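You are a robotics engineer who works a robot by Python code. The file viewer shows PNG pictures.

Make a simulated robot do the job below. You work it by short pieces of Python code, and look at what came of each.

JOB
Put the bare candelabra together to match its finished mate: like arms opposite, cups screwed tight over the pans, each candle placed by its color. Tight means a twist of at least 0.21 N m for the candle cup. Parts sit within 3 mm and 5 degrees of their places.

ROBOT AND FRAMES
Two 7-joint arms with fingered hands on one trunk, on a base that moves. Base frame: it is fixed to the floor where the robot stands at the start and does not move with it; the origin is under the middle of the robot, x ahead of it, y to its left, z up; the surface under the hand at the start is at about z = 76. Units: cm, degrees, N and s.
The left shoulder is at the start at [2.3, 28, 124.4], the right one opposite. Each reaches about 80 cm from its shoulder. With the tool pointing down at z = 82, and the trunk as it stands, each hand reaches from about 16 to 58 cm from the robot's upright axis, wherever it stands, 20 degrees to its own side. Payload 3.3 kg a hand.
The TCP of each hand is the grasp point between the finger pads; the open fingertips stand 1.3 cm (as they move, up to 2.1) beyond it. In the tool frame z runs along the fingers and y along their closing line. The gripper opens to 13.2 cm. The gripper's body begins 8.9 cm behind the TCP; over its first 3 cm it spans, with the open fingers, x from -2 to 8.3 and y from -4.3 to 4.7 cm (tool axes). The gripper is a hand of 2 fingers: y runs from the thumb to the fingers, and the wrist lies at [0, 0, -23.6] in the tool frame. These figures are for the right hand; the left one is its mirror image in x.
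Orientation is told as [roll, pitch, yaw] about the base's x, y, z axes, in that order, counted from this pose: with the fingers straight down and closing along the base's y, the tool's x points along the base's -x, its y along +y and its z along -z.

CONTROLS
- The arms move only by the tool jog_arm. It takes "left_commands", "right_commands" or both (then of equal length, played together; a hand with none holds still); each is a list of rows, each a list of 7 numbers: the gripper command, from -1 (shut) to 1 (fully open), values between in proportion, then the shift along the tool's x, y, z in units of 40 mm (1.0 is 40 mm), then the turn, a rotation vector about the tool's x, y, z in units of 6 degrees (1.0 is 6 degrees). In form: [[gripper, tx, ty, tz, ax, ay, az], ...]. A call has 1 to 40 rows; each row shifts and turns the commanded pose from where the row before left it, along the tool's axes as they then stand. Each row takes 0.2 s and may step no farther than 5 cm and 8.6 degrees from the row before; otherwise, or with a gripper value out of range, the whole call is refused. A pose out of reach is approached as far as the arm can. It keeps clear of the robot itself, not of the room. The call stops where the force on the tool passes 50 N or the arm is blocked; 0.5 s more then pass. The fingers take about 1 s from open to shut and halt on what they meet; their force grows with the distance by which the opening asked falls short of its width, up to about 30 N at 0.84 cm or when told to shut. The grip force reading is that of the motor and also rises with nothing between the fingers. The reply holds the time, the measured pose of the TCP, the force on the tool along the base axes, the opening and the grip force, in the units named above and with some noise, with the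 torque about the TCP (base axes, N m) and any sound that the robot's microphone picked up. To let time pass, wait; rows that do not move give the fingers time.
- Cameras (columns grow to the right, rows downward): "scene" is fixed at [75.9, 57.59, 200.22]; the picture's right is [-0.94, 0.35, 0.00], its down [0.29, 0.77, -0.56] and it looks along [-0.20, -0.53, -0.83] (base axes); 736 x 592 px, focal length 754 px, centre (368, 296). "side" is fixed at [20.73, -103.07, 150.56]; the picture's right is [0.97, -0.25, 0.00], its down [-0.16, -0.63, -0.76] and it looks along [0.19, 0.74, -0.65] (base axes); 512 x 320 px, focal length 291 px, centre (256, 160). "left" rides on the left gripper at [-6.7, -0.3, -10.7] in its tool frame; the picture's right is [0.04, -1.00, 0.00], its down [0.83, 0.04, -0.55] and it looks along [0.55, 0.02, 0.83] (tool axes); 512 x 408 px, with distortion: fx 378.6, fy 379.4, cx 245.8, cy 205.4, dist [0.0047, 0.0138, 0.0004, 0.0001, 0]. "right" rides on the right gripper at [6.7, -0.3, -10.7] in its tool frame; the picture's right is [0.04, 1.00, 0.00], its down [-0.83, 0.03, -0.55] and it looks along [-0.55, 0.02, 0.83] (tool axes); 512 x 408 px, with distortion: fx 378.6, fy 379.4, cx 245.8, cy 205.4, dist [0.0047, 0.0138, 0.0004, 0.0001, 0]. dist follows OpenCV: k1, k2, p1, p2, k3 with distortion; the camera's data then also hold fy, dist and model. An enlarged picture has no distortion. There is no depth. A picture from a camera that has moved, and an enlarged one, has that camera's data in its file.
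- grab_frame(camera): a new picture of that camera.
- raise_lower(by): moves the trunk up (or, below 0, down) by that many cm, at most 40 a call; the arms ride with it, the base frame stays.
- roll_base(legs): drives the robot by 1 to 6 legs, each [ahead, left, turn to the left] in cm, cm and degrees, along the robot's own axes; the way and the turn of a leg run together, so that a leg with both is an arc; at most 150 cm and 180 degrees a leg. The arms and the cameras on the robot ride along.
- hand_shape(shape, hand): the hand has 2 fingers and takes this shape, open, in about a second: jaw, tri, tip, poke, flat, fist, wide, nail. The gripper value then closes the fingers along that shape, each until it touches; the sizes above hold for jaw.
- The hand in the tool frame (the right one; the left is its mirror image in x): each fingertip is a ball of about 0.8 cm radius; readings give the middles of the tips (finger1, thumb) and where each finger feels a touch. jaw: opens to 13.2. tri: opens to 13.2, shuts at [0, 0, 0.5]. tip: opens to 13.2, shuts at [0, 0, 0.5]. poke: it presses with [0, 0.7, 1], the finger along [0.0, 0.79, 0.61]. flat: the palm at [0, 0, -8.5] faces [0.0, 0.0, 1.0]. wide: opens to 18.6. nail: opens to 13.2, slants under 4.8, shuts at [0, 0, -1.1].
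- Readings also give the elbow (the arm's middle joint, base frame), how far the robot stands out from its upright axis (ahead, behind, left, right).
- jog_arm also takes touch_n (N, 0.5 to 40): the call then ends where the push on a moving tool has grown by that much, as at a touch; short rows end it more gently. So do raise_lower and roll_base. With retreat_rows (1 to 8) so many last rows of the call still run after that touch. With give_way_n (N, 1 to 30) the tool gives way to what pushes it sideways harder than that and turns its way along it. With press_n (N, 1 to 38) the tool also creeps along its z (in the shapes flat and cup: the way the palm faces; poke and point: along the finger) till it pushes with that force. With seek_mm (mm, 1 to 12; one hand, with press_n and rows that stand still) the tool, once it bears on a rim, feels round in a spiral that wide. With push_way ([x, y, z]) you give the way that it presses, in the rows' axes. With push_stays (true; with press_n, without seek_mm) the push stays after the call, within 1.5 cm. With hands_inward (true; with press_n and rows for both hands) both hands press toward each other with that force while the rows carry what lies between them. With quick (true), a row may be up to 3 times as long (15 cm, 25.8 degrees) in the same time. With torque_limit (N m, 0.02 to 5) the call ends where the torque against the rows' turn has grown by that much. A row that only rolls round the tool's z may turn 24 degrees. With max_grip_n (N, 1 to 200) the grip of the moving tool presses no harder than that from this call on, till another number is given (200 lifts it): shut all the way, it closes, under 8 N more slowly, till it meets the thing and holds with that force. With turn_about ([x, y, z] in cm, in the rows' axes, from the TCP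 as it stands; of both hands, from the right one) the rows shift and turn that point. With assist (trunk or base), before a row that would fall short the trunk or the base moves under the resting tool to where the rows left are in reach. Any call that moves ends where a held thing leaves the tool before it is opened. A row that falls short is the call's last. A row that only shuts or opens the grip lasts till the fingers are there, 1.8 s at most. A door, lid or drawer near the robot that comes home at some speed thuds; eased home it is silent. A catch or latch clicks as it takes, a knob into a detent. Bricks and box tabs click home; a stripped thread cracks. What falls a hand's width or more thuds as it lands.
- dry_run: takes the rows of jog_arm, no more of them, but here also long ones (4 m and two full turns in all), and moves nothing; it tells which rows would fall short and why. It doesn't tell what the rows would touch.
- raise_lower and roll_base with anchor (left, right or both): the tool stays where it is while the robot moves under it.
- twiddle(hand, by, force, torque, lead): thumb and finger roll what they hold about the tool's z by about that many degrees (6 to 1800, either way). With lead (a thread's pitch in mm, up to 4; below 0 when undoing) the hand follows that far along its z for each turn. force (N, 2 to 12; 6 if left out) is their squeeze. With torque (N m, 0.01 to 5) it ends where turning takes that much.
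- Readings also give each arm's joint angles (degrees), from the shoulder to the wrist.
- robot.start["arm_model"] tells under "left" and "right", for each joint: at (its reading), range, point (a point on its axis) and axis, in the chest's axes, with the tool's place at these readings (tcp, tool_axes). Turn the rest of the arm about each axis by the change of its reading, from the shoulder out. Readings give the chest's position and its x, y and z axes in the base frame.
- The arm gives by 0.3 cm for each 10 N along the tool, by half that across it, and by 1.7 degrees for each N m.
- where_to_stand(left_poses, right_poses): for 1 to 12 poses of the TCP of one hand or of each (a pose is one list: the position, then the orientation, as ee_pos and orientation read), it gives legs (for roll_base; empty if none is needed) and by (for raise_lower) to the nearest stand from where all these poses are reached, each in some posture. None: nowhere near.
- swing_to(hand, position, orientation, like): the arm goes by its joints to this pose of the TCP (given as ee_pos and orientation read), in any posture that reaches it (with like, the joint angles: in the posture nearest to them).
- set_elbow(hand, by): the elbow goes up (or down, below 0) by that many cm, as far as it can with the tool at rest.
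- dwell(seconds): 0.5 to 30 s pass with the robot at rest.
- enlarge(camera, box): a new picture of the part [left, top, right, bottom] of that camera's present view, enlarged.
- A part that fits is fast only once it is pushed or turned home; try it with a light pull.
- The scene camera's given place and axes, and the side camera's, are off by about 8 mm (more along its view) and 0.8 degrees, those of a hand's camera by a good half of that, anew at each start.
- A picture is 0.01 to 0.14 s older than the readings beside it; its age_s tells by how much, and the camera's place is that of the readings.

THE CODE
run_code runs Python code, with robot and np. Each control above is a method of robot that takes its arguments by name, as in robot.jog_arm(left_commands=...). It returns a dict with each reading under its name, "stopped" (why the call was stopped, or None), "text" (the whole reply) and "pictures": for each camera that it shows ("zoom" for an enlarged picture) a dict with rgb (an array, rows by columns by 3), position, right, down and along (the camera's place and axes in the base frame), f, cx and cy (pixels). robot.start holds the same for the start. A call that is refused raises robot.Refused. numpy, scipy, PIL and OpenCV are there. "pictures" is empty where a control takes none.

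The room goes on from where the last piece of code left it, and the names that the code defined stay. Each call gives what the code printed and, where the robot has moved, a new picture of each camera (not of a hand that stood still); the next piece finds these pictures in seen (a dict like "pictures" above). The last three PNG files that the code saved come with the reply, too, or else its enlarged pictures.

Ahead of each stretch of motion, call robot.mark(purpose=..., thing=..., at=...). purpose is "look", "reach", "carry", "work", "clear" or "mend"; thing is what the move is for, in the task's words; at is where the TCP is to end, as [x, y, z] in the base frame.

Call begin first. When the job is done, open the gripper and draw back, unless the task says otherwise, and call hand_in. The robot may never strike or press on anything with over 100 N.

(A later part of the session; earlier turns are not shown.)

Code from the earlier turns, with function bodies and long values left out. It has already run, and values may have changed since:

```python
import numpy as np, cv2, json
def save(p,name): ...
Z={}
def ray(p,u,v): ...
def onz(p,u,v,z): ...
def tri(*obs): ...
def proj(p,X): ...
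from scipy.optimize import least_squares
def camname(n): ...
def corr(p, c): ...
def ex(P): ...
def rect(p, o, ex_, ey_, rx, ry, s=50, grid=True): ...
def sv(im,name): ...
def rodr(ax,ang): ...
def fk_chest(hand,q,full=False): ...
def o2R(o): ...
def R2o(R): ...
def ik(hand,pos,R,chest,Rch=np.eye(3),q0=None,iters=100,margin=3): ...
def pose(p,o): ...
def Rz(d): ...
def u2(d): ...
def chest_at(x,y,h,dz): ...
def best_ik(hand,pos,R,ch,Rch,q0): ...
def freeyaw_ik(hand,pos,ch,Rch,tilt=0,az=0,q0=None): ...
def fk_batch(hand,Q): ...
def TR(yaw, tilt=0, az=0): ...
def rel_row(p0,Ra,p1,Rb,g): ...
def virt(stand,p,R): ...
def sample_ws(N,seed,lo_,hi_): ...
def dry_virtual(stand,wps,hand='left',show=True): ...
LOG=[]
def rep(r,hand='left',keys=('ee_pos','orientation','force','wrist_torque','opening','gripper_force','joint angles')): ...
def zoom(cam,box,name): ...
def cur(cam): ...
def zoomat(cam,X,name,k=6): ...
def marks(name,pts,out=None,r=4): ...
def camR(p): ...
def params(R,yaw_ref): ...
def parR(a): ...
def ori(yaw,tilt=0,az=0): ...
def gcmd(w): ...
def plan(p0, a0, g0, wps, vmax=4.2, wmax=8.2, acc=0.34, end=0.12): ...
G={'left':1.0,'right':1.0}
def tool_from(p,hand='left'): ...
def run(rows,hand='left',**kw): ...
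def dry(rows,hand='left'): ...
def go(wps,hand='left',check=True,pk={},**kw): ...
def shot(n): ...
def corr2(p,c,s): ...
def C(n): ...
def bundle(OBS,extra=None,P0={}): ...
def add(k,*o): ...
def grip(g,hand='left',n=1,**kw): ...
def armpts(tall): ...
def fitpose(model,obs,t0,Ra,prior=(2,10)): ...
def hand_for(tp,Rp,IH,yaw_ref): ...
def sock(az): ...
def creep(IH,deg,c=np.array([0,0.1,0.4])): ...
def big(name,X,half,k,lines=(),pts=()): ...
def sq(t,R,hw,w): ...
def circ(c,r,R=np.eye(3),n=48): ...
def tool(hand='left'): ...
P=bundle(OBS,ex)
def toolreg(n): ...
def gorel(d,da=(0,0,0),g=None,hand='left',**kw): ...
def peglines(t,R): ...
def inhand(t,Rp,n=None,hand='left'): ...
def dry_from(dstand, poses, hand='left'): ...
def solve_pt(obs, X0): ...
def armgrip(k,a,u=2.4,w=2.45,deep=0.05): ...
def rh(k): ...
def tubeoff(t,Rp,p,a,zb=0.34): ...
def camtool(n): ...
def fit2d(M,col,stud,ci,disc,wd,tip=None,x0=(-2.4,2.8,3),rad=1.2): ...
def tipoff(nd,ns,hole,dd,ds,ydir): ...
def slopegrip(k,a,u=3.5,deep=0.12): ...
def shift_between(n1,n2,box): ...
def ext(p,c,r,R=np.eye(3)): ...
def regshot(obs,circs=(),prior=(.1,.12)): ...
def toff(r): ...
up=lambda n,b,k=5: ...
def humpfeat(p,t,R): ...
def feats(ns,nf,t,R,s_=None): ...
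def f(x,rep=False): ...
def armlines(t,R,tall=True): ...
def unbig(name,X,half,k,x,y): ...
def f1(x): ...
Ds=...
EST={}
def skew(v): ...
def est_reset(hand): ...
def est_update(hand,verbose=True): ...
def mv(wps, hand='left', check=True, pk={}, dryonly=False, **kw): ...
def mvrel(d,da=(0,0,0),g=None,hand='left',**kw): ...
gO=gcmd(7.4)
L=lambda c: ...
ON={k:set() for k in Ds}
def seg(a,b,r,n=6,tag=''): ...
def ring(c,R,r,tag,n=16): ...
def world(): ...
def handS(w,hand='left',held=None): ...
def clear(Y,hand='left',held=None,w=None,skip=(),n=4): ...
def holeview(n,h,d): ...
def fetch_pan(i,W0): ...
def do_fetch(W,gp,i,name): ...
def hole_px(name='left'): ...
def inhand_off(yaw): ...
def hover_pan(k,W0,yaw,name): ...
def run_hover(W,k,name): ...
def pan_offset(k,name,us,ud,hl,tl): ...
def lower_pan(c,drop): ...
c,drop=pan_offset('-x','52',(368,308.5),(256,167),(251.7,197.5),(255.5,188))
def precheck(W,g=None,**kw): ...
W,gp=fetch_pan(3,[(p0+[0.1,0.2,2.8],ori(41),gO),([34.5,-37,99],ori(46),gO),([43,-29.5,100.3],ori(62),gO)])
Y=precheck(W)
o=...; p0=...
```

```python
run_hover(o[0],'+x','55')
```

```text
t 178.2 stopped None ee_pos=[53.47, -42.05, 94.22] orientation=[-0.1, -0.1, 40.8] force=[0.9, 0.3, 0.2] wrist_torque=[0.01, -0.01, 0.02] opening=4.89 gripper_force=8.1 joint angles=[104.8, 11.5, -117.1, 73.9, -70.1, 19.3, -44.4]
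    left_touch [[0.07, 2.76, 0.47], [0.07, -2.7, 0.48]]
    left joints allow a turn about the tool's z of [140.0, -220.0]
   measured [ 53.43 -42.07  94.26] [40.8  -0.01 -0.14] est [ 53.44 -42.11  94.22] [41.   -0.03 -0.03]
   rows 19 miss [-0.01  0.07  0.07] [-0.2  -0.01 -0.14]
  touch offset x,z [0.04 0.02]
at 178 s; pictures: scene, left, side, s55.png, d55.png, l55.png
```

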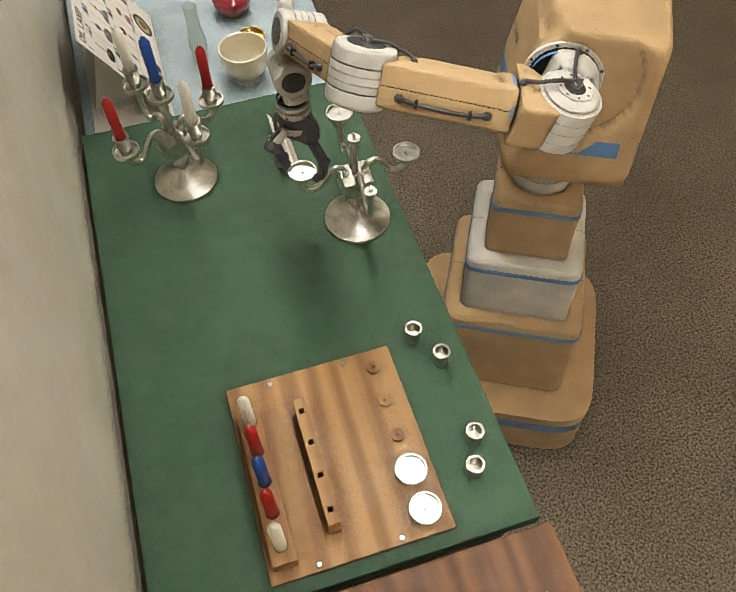

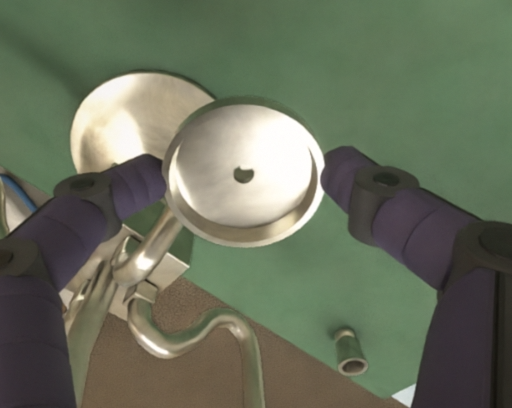

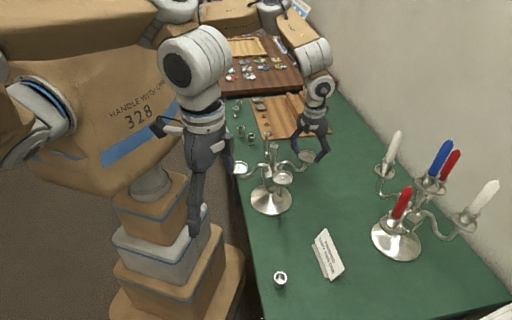

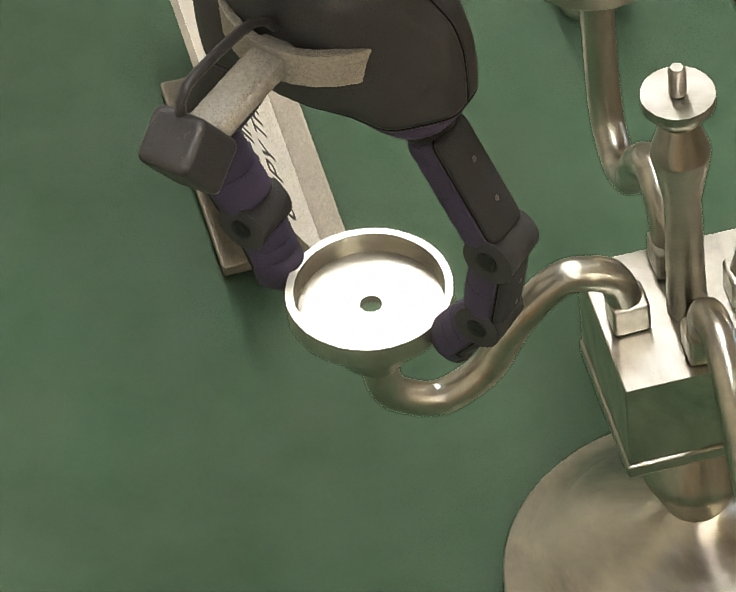

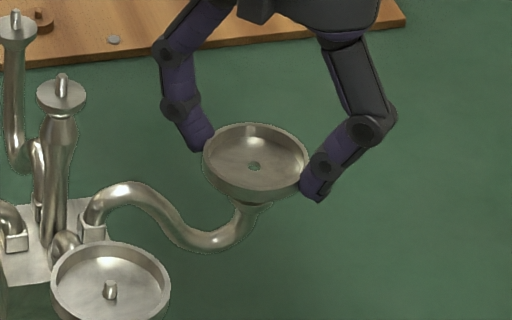

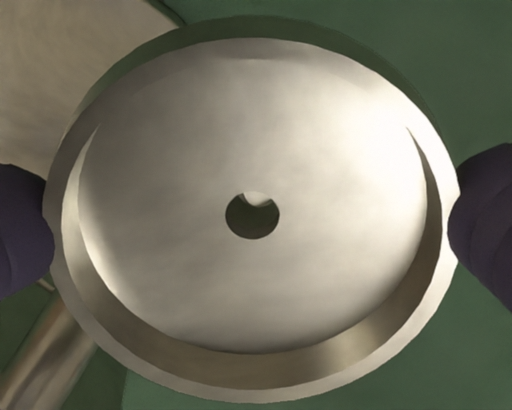

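```python
c,drop=pan_offset('+x','55',(370.8,303.3),(254,165.5),(252.5,215),(257,193.5))
if np.abs(c).max()<0.2: ok=lower_pan(c,drop)
zoomat('scene',Ds['+x'],'s56')
```

```text
fixed: hole [ 53.27 -42.13  93.52] [0.01, 0.01] corr [ 0.09 -0.03] hand corr [ 0.04 -0.05] drop 1.4675330869862842
t 180.1 stopped None ee_pos=[53.46, -42.22, 92.74] orientation=[-0.2, -0.2, 40.8] force=[0.9, -0.5, 2.2] wrist_torque=[-0.02, 0.0, 0.0] opening=4.89 gripper_force=7.8 joint angles=[102.9, 11.3, -117.7, 73.1, -68.9, 18.1, -44.6]
    left_touch [[0.11, 2.72, 0.51], [0.1, -2.67, 0.38]]
    left joints allow a turn about the tool's z of [140.0, -220.0]
   measured [ 53.41 -42.18  92.74] [40.8   0.04 -0.26] est [ 53.47 -42.16  92.65] [40.97 -0.05 -0.07]
   rows 8 miss [-0.1  -0.02  0.13] [-0.19  0.07 -0.23]
  touch offset x,z [ 0.13 -0.05]
   went down 1.5736908798642588 of 1.4675330869862842
at 180 s; pictures: scene, left, side, s56.png
```

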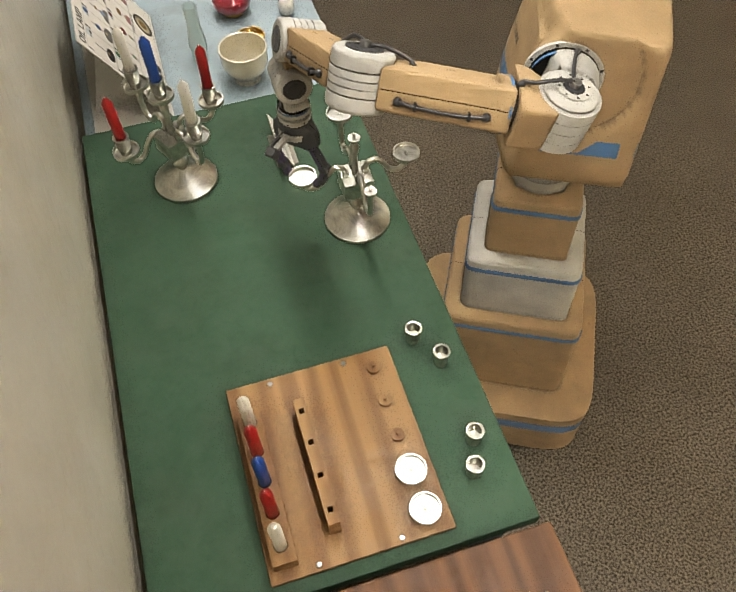

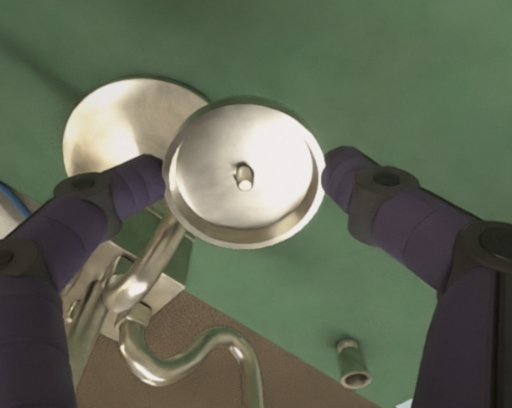

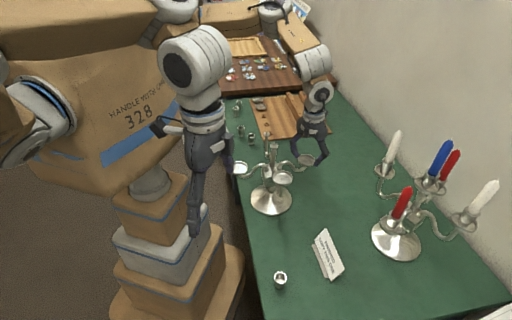

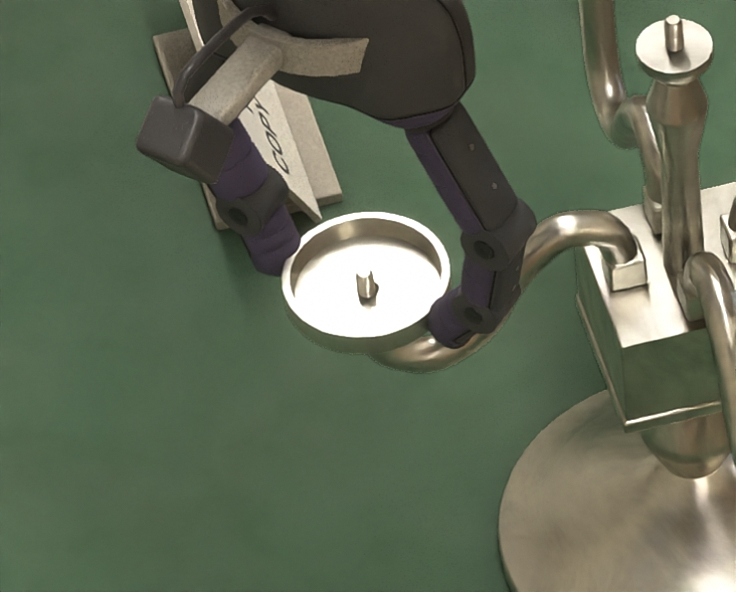

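```python
ON['+x'].add('pan')
p0=EST['left'][0]
W,gp=fetch_pan(4,[(p0+[0.0,0.2,2.6],ori(41),gO),([53.7,-34,95.5],ori(48),gO)])
W[2]=([53.6,-19,89.5],ori(68),gO);W[3]=([53.6,-4,83.2],ori(84),gO)
Y=precheck(W)
if Y is not None:
    do_fetch(W,gp,4,'57')
    p0=EST['left'][0]
    o=hover_pan('0',[(p0+[0,-0.2,1.7],ori(86),None),([53.5,-4,83.5],ori(86),None),([52,-20,93],ori(86),None),([47.5,-33,102.5],ori(86),None)],86,'58')
    if o is not None and abs(LOG[-1]['left_opening']-4.93)<0.15: run_hover(o[0],'0','58')
```

```text
19 rows ok
   clearance [('bpan4', (0.5, 'tip', 19.0)), ('pan+x', (0.85, 'tip', 0.0)), ('disc+x', (2.4, 'tip', 0.0)), ('arm+x', (2.4, 'tip', 0.0)), ('stud+x', (2.91, 'tip', 2.4)), ('bcup4', (3.18, 'mid', 19.0))]
t 181.2 stopped None ee_pos=[53.41, -42.13, 92.81] orientation=[-0.1, -0.2, 40.8] force=[-0.7, 0.2, -0.7] wrist_torque=[-0.01, 0.0, -0.01] opening=7.39 gripper_force=0.1 joint angles=[102.8, 11.3, -117.7, 73.1, -68.8, 18.1, -44.6]
    left_mean force [0.11, -0.09, 0.89]
    right_mean force [0.0, 0.09, 0.02]
    left joints allow a turn about the tool's z of [140.0, -220.0]
t 186.0 stopped None ee_pos=[54.45, 15.14, 78.83] orientation=[0.0, -0.1, 85.8] force=[0.3, 0.2, 0.4] wrist_torque=[0.0, -0.02, -0.01] opening=6.51 gripper_force=0.1 joint angles=[87.3, 91.2, -129.7, 73.8, -47.8, 11.0, -75.1]
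    left joints allow a turn about the tool's z of [90.0, -240.0]
   measured [54.41 15.11 78.84] [85.78  0.06  0.08] est [54.39 15.2  78.84] [85.96 -0.01  0.01]
   rows 19 miss [ 0.05 -0.12 -0.01] [-0.22  0.06  0.08]
   off [-0.04  0.08  0.01]
t 187.3 stopped None ee_pos=[54.44, 15.14, 78.82] orientation=[0.0, -0.1, 85.8] force=[0.3, 0.0, -0.3] wrist_torque=[0.0, -0.02, 0.0] opening=4.9 gripper_force=8.0 joint angles=[87.3, 91.2, -129.7, 73.8, -47.8, 11.0, -75.1]
    left_mean force [-0.18, -0.18, 0.14]
    left_touch [[0.04, 2.71, 0.51], [-0.11, -2.7, 0.49]]
    right_mean force [0.12, 0.11, 0.09]
    left joints allow a turn about the tool's z of [90.0, -240.0]
  touch offset x,z [-0.04 -0.04]
22 rows ok
   clearance [('stud0', (0.48, 'held', 22.0)), ('bpan5', (1.52, 'held', 0.0)), ('disc0', (1.65, 'held', 22.0)), ('column', (1.9, 'held', 22.0)), ('stud+y', (3.34, 'tip', 15.7)), ('disc+y', (3.59, 'tip', 15.5))]
t 192.7 stopped None ee_pos=[42.73, -41.46, 102.06] orientation=[0.0, -0.1, 85.8] force=[0.2, -0.6, -0.5] wrist_torque=[0.01, -0.02, -0.01] opening=4.82 gripper_force=7.9 joint angles=[119.7, 12.4, -110.9, 102.7, -69.9, 24.3, 27.4]
    left_touch [[0.04, 2.74, 0.54], [-0.12, -2.69, 0.5]]
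    left joints allow a turn about the tool's z of [210.0, -140.0]
   measured [ 42.75 -41.4  102.04] [85.77  0.14  0.07] est [ 42.79 -41.41 102.01] [85.97 -0.01  0.01]
   rows 22 miss [-0.06  0.03  0.05] [-0.23  0.14  0.07]
  touch offset x,z [-0.01 -0.03]
at 193 s; pictures: scene, left, side, s58.png, d58.png, l58.png
```

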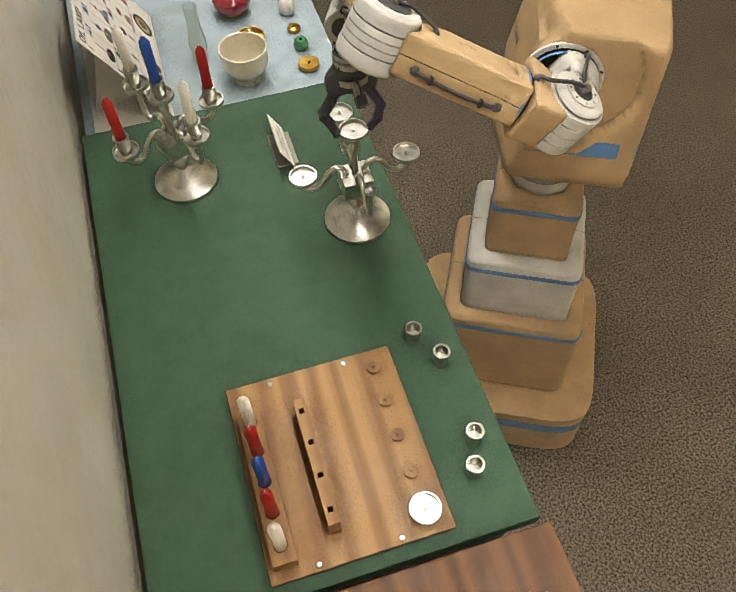

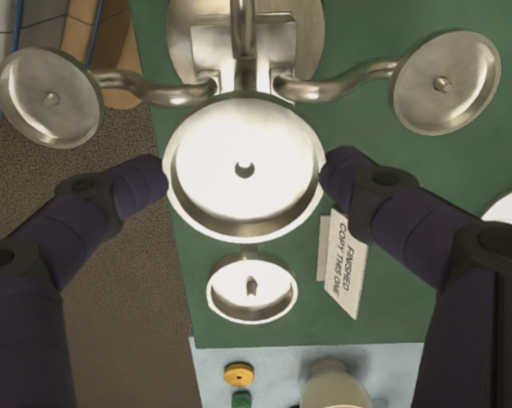

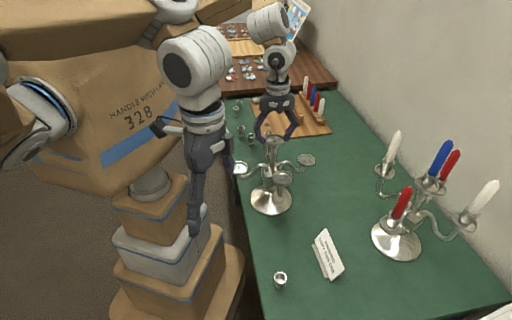

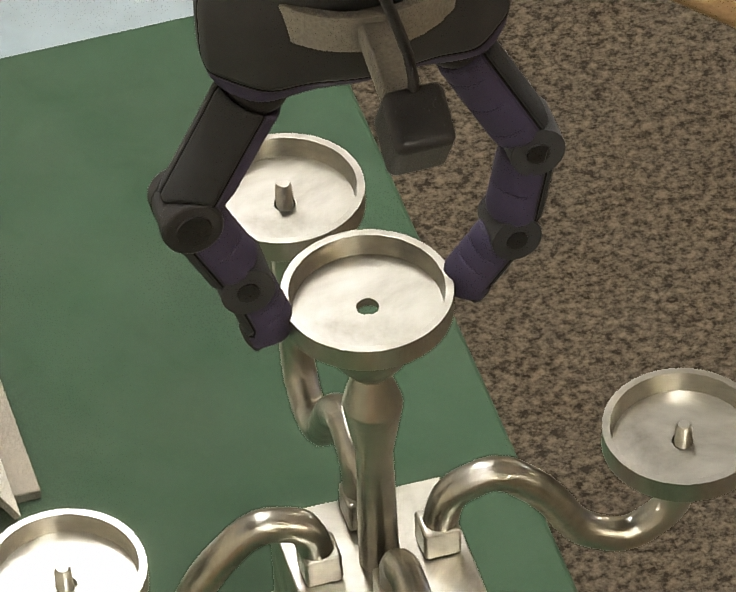

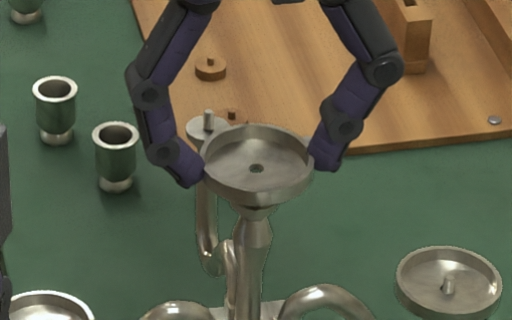

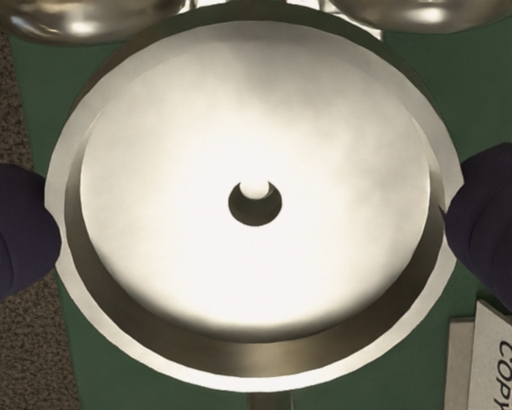

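```python
c,drop=pan_offset('0','58',(367.7,306),(256,168),(255,202.5),(254.3,187))
ok=lower_pan(c,drop) if np.abs(c).max()<0.2 else False
Z['l59a']=cur('left');save(Z['l59a'],'l59a.png')
if ok:
    ON['0'].add('pan');p0=EST['left'][0]
    W,gp=fetch_pan(5,[(p0+[0.1,0.2,2.4],ori(86),gO),([48.5,-32,101.5],ori(86),gO)])
    W[2]=([52.5,-18,91],ori(86),gO);W[3]=([53.6,-2,82.8],ori(86),gO)
    Y=precheck(W)
```

```text
fixed: hole [ 42.79 -41.36 101.21] [0.02, 0.02] corr [ 0.02 -0.01] hand corr [-0.02 -0.03] drop 1.3574354947364122
t 194.9 stopped stopped in row 8 (left hand): the force on the tool changed by as much as was asked; the commanded pose now lies on the row's line, as far along as the tool got ee_pos=[42.88, -41.58, 100.79] orientation=[0.0, -0.1, 85.7] force=[-1.2, -0.5, 1.2] wrist_torque=[0.0, -0.04, 0.01] opening=4.82 gripper_force=7.9 joint angles=[117.9, 12.1, -111.5, 102.6, -69.2, 22.4, 27.6]
    left_touch [[0.05, 2.71, 0.49], [-0.02, -2.75, 0.44]]
    left joints allow a turn about the tool's z of [210.0, -140.0]
    stopped in row 8 (left hand) the force on the tool changed by as much as was asked; the commanded pose now lies on the row's line, as far along as the tool got
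   measured [ 42.77 -41.49 100.76] [85.69  0.13  0.09] est [ 42.78 -41.45 100.76] [85.95  0.01  0.02]
   rows 8 miss [-0.01 -0.06  0.25] [-0.27  0.13  0.08]
  touch offset x,z [ 0.02 -0.07]
   went down 1.2553068835499204 of 1.3574354947364122
22 rows ok
   clearance [('bpan5', (0.5, 'tip', 22.0)), ('pan0', (0.92, 'tip', 0.0)), ('disc0', (2.51, 'tip', 0.0)), ('stud+y', (2.56, 'tip', 5.3)), ('disc+y', (2.92, 'tip', 5.6)), ('stud0', (3.28, 'tip', 2.4))]
at 195 s; pictures: scene, left, side, l59a.png
```

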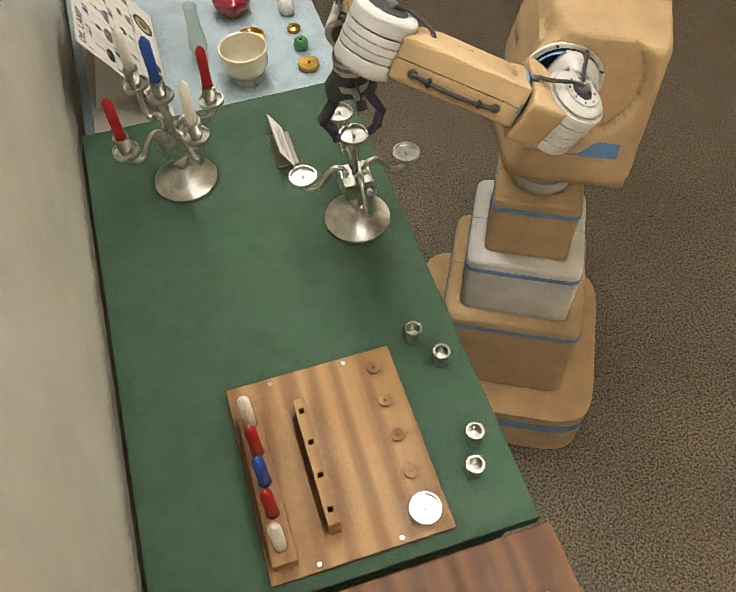

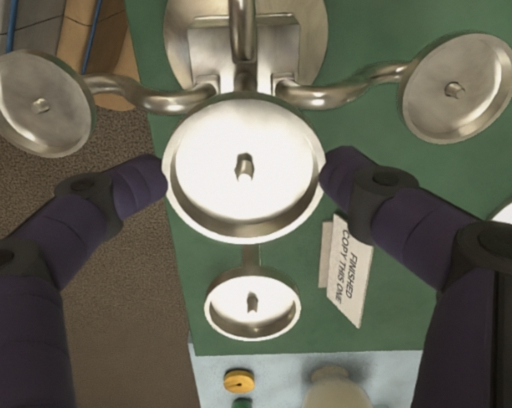

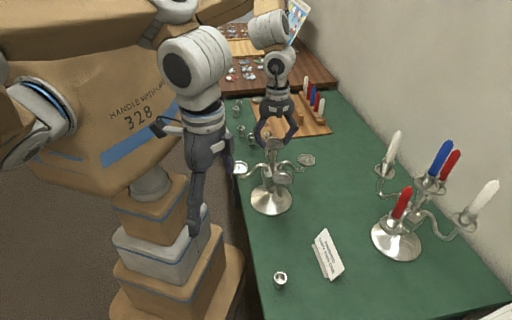

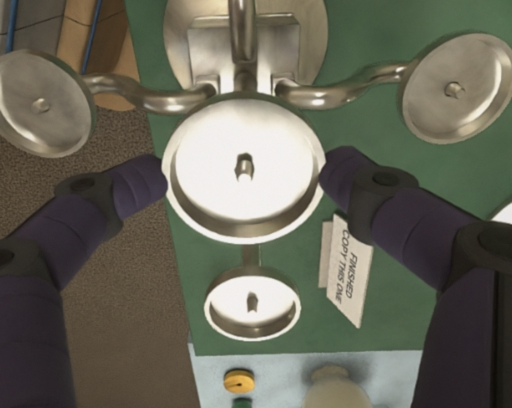

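```python
do_fetch(W,gp,5,'60')
p0=EST['left'][0]
o=hover_pan('+y',[(p0+[0,-0.2,1.7],ori(86),None),([53.5,-2,82.8],ori(86),None),([51,-17,91],ori(86),None),([46.5,-26.5,99.3],ori(86),None)],86,'61')
if o is not None and abs(LOG[-1]['left_opening']-4.93)<0.15: run_hover(o[0],'+y','61')
```

```text
t 196.1 stopped None ee_pos=[42.89, -41.57, 100.76] orientation=[0.0, -0.1, 85.8] force=[0.3, 0.4, 0.3] wrist_torque=[-0.05, -0.01, -0.04] opening=7.43 gripper_force=0.1 joint angles=[117.9, 12.2, -111.5, 102.7, -69.2, 22.4, 27.6]
    left_mean force [0.14, -0.15, 0.41]
    right_mean force [0.2, 0.01, -0.25]
    left joints allow a turn about the tool's z of [210.0, -140.0]
t 201.6 stopped None ee_pos=[54.82, 22.05, 78.85] orientation=[0.0, 0.0, 85.7] force=[-0.4, -0.8, -1.1] wrist_torque=[0.01, -0.01, 0.02] opening=6.61 gripper_force=0.0 joint angles=[79.7, 87.1, -135.6, 55.5, -38.2, 27.6, -79.7]
    left joints allow a turn about the tool's z of [90.0, -250.0]
   measured [54.78 22.1  78.83] [85.69  0.05  0.06] est [54.79 22.17 78.83] [85.98 -0.02  0.01]
   rows 22 miss [-0.01 -0.1  -0.02] [-0.31  0.05  0.06]
   off [0.   0.07 0.02]
t 203.0 stopped None ee_pos=[54.78, 22.09, 78.84] orientation=[0.0, -0.1, 85.7] force=[0.6, 0.1, 0.1] wrist_torque=[-0.02, 0.01, -0.03] opening=4.89 gripper_force=7.7 joint angles=[79.7, 87.0, -135.6, 55.5, -38.2, 27.7, -79.7]
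    left_mean force [0.11, 0.06, -0.05]
    left_touch [[0.09, 2.76, 0.44], [-0.02, -2.78, 0.49]]
    right_mean force [-0.02, -0.17, 0.09]
    left joints allow a turn about the tool's z of [90.0, -250.0]
  touch offset x,z [-0.03 -0.06]
21 rows ok
   clearance [('stud+y', (0.48, 'held', 21.0)), ('disc+y', (1.65, 'held', 21.0)), ('arm+y', (1.95, 'held', 21.0)), ('bcup4', (3.9, 'mid', 2.7)), ('pan0', (5.41, 'held', 20.0)), ('bcup1', (5.49, 'distal', 10.1))]
t 208.2 stopped None ee_pos=[43.52, -30.9, 98.38] orientation=[0.0, -0.1, 85.8] force=[0.7, 0.4, 0.1] wrist_torque=[-0.02, 0.0, -0.03] opening=4.88 gripper_force=7.9 joint angles=[119.3, 31.5, -115.7, 125.5, -68.1, 13.8, 29.2]
    left_touch [[0.06, 2.68, 0.52], [0.13, -2.75, 0.5]]
    left joints allow a turn about the tool's z of [200.0, -140.0]
   measured [ 43.48 -30.83  98.34] [85.76  0.1   0.06] est [ 43.6  -30.75  98.34] [85.95  0.02 -0.01]
   rows 21 miss [-0.19 -0.1  -0.01] [-0.24  0.1   0.06]
  touch offset x,z [ 0.03 -0.02]
at 208 s; pictures: scene, left, side, s61.png, d61.png, l61.png
```

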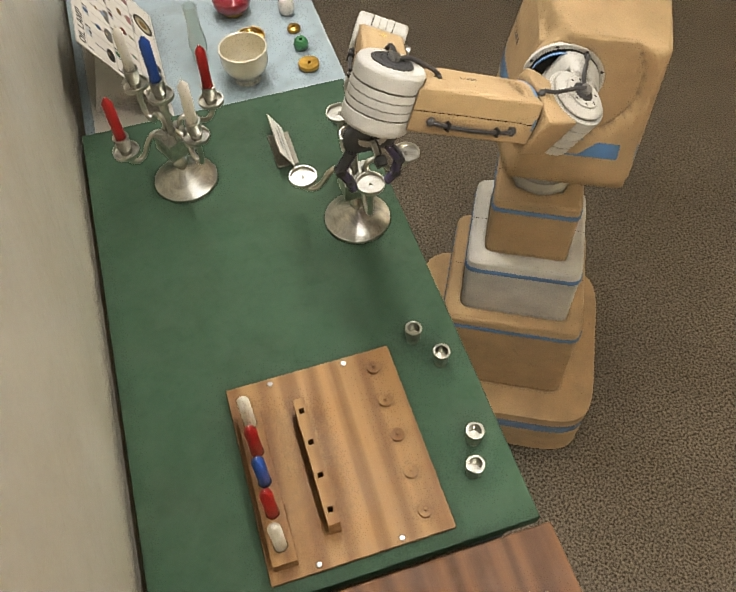

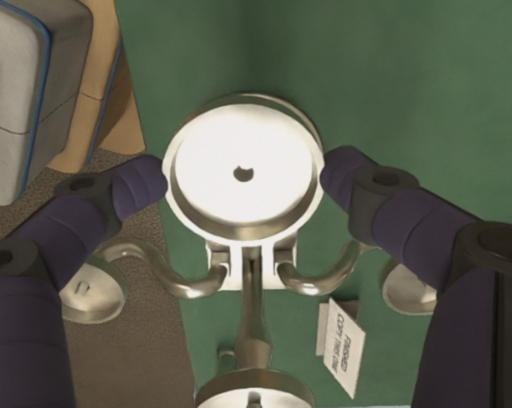

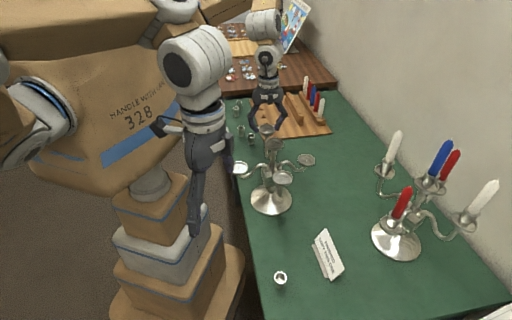

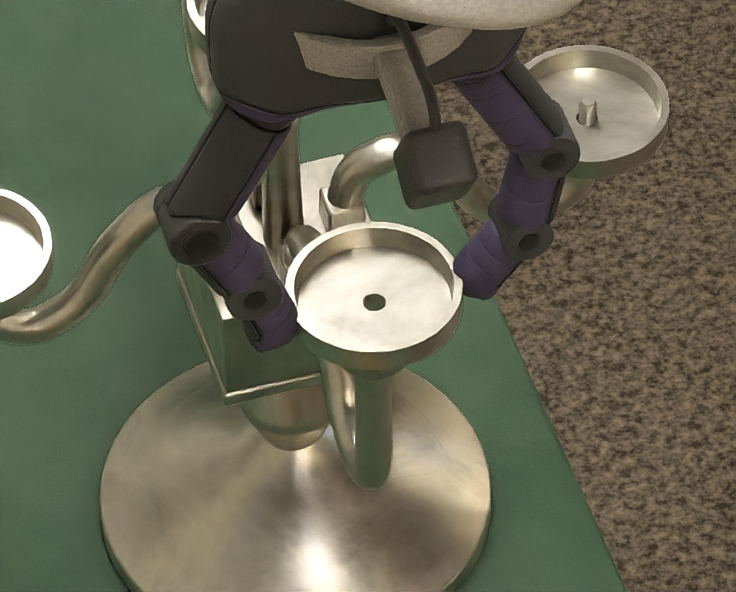

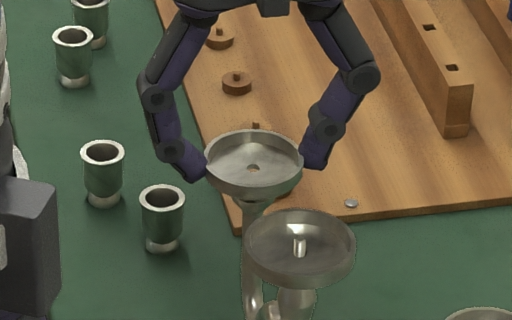

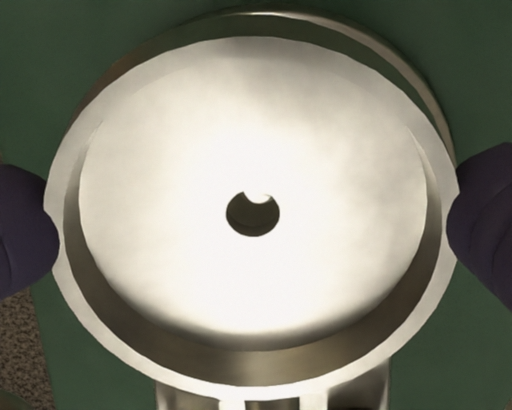

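```python
c,drop=pan_offset('+y','61',(374.3,302),(253,168),(253,213),(257.5,190))
ok=lower_pan(c,drop) if np.abs(c).max()<0.25 else False
zoomat('scene',(P['cup1']+P['cup2'])/2-[0,0,1.5],'s62a');zoomat('scene',(P['cup3']+P['cup4'])/2-[0,0,1.5],'s62b');zoomat('side',(P['cup1']+P['cup3'])/2-[0,0,1.5],'d62a',k=6)
```

```text
fixed: hole [ 43.51 -30.89  97.57] [0.0, 0.0] corr [0.18 0.09] hand corr [0.07 0.07] drop 1.36111590124276
t 210.3 stopped stopped in row 8 (left hand): the force on the tool changed by as much as was asked; the commanded pose now lies on the row's line, as far along as the tool got ee_pos=[43.76, -30.73, 97.09] orientation=[0.0, -0.1, 85.7] force=[0.5, 0.8, 1.7] wrist_torque=[0.0, 0.0, 0.02] opening=4.89 gripper_force=7.9 joint angles=[117.2, 31.5, -116.6, 125.0, -67.5, 11.4, 28.5]
    left_touch [[0.1, 2.74, 0.51], [0.09, -2.65, 0.54]]
    left joints allow a turn about the tool's z of [200.0, -140.0]
    stopped in row 8 (left hand) the force on the tool changed by as much as was asked; the commanded pose now lies on the row's line, as far along as the tool got
   measured [ 43.72 -30.7   97.09] [85.68  0.09  0.09] est [ 43.72 -30.68  97.09] [85.93  0.02  0.01]
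   rows 8 miss [-0.   -0.02  0.26] [-0.27  0.08  0.1 ]
  touch offset x,z [0.05 0.  ]
   went down 1.2530316007710383 of 1.36111590124276
at 210 s; pictures: scene, left, side, s62a.png, s62b.png, d62a.png
```

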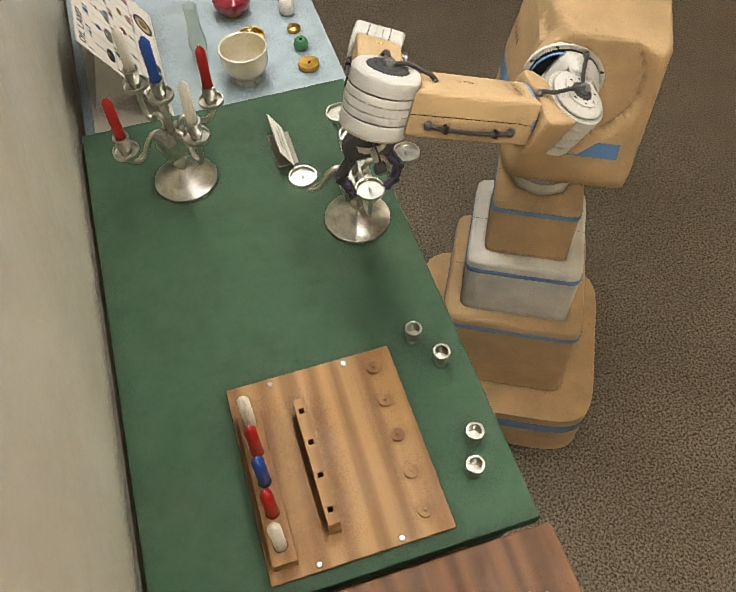

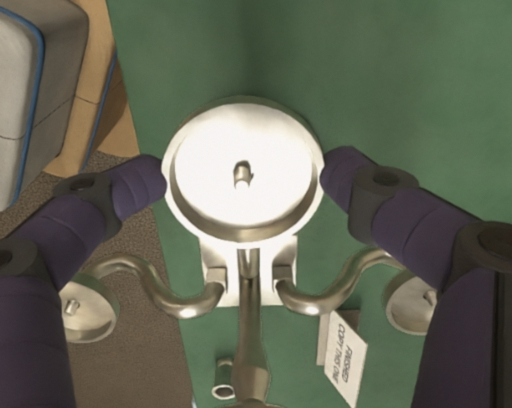

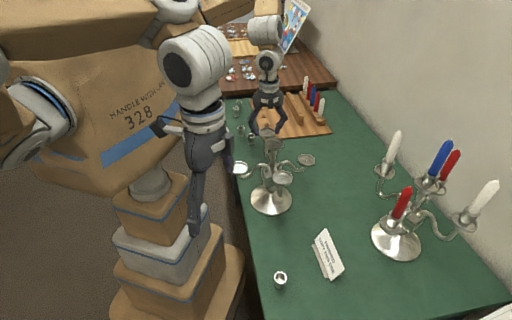

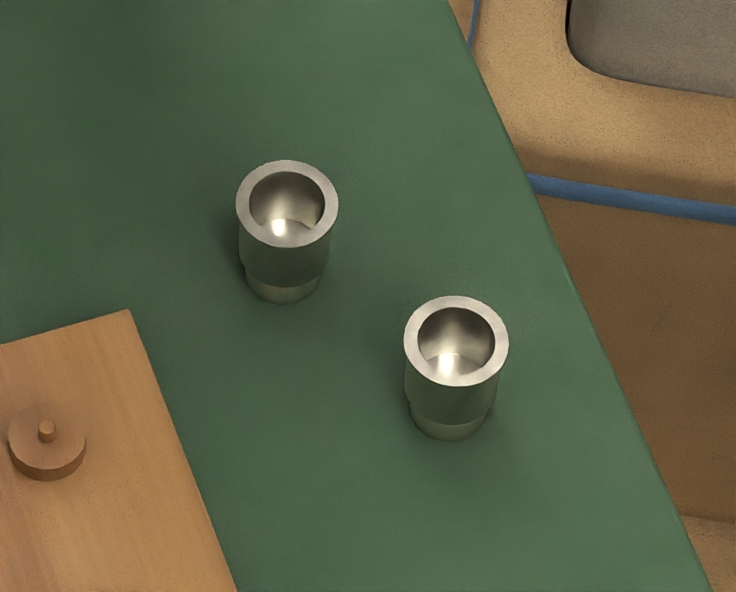

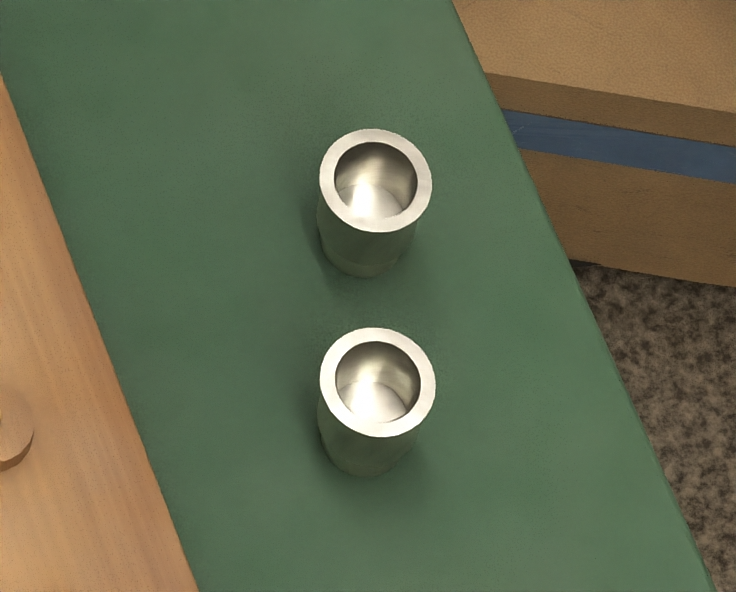

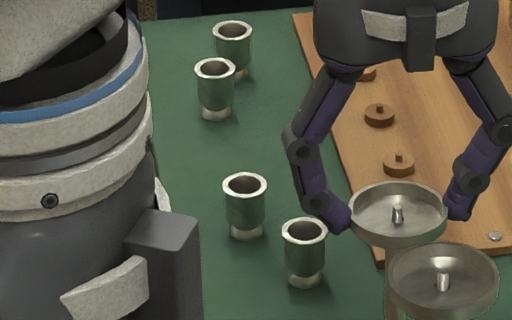

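```python
ON['+y'].add('pan')
E={1:('s62a',[236,338.5,160,248],[282,328,217,246]),2:('s62a',[404,509,295.5,386.5],[223,267,172,200]),3:('s62b',[319.5,432.5,128.5,232],[195,235,58,82]),4:('s62b',[320,435.5,327.5,437],[213,252,20,43])}
CUP={}
for i,(n,e1,e2) in E.items():
    s_=least_squares(lambda x:np.r_[ext(C(n),x[:3],x[3])-e1,0.7*(ext(C('d62a'),x[:3],x[3])-e2)],np.r_[P['cup%d'%i],1.6]);CUP[i]=s_.x[:3];print(i,s_.x,np.round(s_.fun,1))
def cuplines(c,R=np.eye(3),H=4.1):
    return [(circ(c,1.6,R),(255,0,0)),(circ(c,1.17,R),(255,0,0)),(circ(c+R@[0,0,-2.4],1.6,R),(255,200,0)),(circ(c+R@[0,0,-H],1.2,R),(0,255,255))]
sv(np.vstack([np.hstack([big('s62a',CUP[i]-[0,0,2],85,3,cuplines(CUP[i])) for i in (1,2)]),np.hstack([big('d62a',CUP[i]-[0,0,2],51,5,cuplines(CUP[i])) for i in (2,3)])]),'o')
```

```text
1 [43.59 -9.31 80.27  1.6 ] [-0.5  0.   0.2 -0.2 -0.8 -0.6  0.5 -0.7]
2 [40.7  -2.89 80.25  1.6 ] [-0.3 -0.2 -0.   0.1 -1.  -0.5  0.8 -1. ]
3 [41.75 13.4  80.21  1.6 ] [-0.1 -0.4 -0.2  0.3 -1.2 -0.7  0.9 -1.1]
4 [44.33 18.91 80.24  1.6 ] [-0.2 -0.1 -0.   0.1 -0.8 -0.5  1.  -1.2]
at 210 s; pictures: o.png
```

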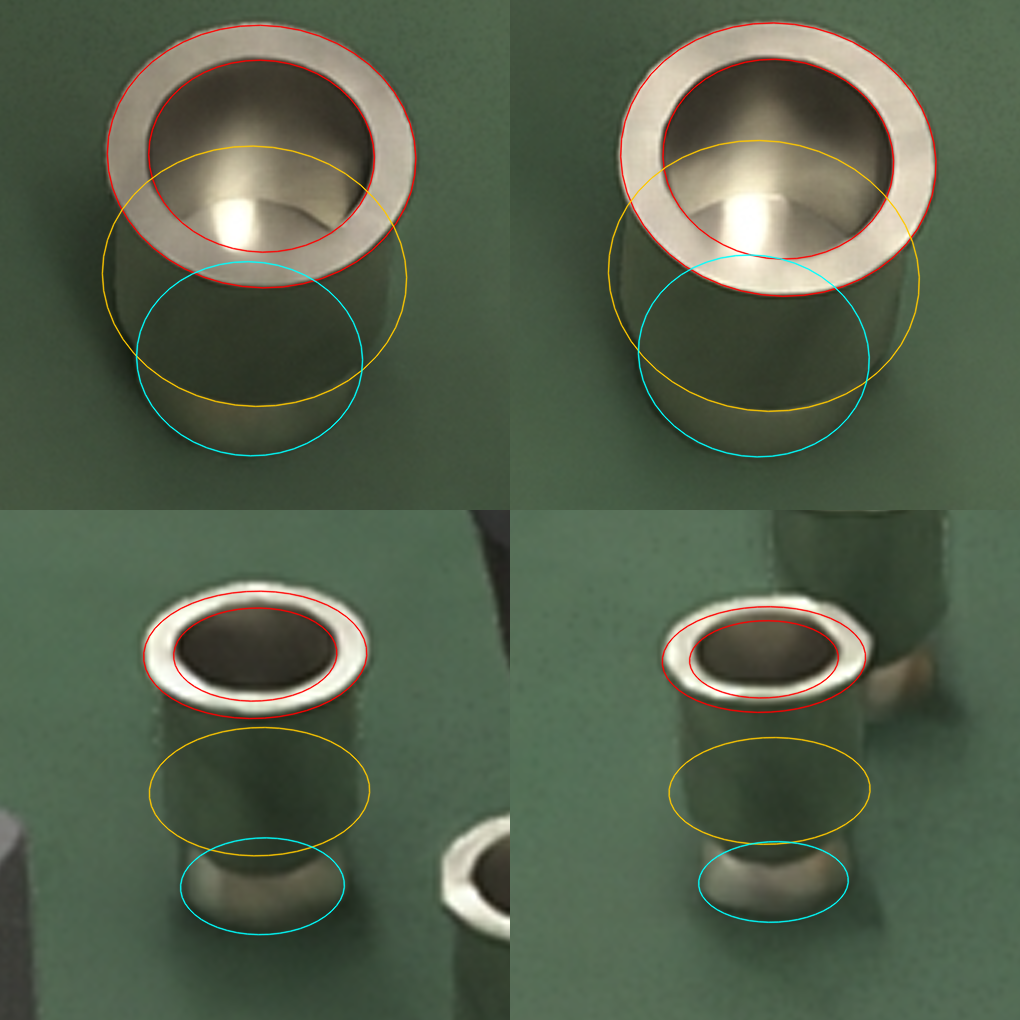

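```python
for i in CUP: CUP[i]=np.r_[(CUP[i][:2]+P['cup%d'%i][:2])/2,80.32]
gC=gcmd(5.0)
p0=EST['left'][0];gp=CUP[1]-[0,0,0.85]
W=[(p0+[0.1,0.2,2.4],ori(90),gO),([48,-22,96],ori(130),gcmd(6)),([47,-13,87.5],ori(185),gC),(gp+[0.3,-0.3,3.2],ori(215),gC),(gp,ori(220),gcmd(4.6))]
Y=precheck(W)
print(robot.dry_run(left_commands=plan(EST['left'][0],EST['left'][1],gO,W)[0])['text'])
```

```text
20 rows ok
   clearance [('pan+y', (0.24, 'tip', 4.6)), ('bcup2', (0.57, 'mid', 20.0)), ('bcup1', (0.68, 'tip', 19.0)), ('disc+y', (1.81, 'tip', 4.3)), ('stud+y', (2.01, 'tip', 4.1)), ('arm+y', (2.64, 'tip', 4.3))]
every row is in reach
left fingertips at the last pose, as now bent (base frame): [[45.8, -11.8, 78.9], [41.6, -6.8, 78.9]]
at 210 s; pictures: scene, side
```

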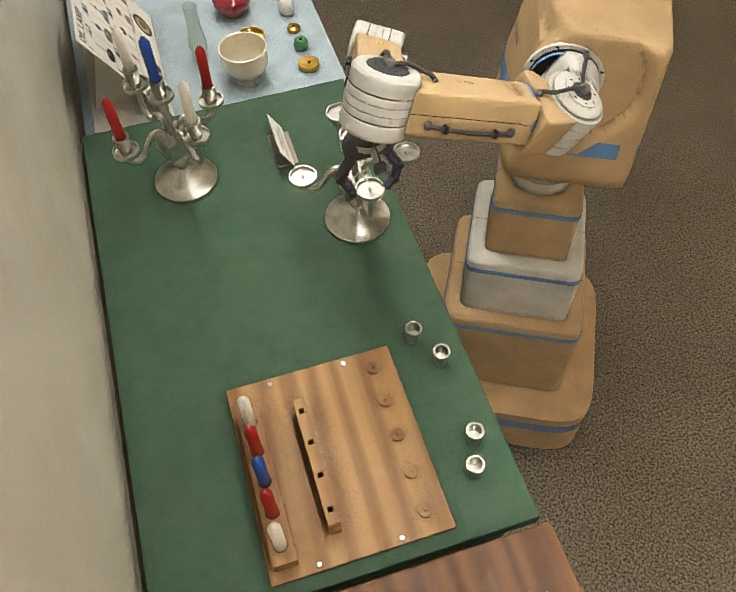

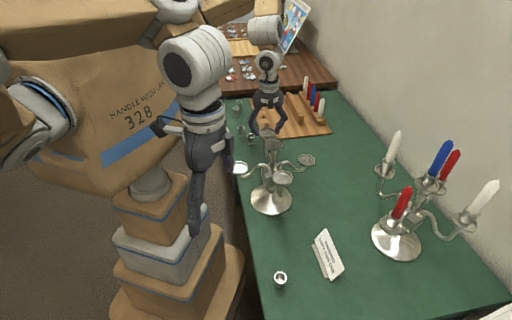

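```python
W=[(p0+[0.1,0.3,2.8],ori(88),gO),([46.5,-25,99],ori(102),gO),([48,-17,92],ori(122),gcmd(6)),([46,-11.5,86],ori(144),gC),(gp+[0.2,-0.2,3.0],ori(154),gC),(gp,ori(155),gcmd(4.6))]
Y=precheck(W)
def do_fetch_cup(W,gp,i,grel=None,hand='left',force=10):
    robot.mark(purpose="clear",thing="the placed part",at=[float(x) for x in W[0][0]])
    grip(gO if grel is None else grel,hand)
    robot.mark(purpose="reach",thing="candle cup",at=[float(x) for x in gp])
    r=mv(W,hand)
    if r is None or r['stopped']: return
    p,a=tool(hand);e=gp-(p+EST[hand][0])/2;print('   off',e)
    return e
if Y is not None:
    e=do_fetch_cup(W,gp,1)
    Z['l63']=cur('left');zoomat('scene',gp,'s63');zoomat('side',gp,'d63')
    sv(big('l63',CUP[1]-[0,0,1],120,2,cuplines(CUP[1])),'o')
```

```text
13 rows ok
   clearance [('bcup1', (0.73, 'tip', 13.0)), ('pan+y', (0.92, 'tip', 0.0)), ('disc+y', (2.5, 'tip', 0.0)), ('bcup2', (2.56, 'mid', 13.0)), ('stud+y', (3.42, 'tip', 2.6)), ('arm+y', (4.21, 'tip', 2.8))]
t 211.5 stopped None ee_pos=[43.76, -30.74, 97.04] orientation=[0.0, -0.1, 85.8] force=[0.2, -0.7, 0.6] wrist_torque=[-0.01, 0.01, -0.01] opening=7.37 gripper_force=0.1 joint angles=[117.1, 31.5, -116.6, 125.0, -67.5, 11.3, 28.5]
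    left_mean force [-0.23, 0.03, 0.62]
    right_mean force [-0.16, 0.16, -0.12]
    left joints allow a turn about the tool's z of [200.0, -140.0]
t 214.6 stopped None ee_pos=[43.62, -9.21, 79.47] orientation=[-0.1, -0.1, 154.9] force=[0.5, -1.0, 0.4] wrist_torque=[0.04, 0.03, 0.04] opening=4.58 gripper_force=0.0 joint angles=[79.9, 74.9, -120.9, 124.3, -55.3, -24.5, 49.6]
    left joints allow a turn about the tool's z of [220.0, -120.0]
   measured [43.71 -9.2  79.41] [154.92   0.07   0.11] est [43.63 -9.26 79.45] [154.97   0.01  -0.01]
   rows 13 miss [ 0.12  0.09 -0.06] [-0.08  0.07  0.11]
   off [-0.08 -0.06  0.04]
at 215 s; pictures: scene, left, side, s63.png, d63.png, o.png
```

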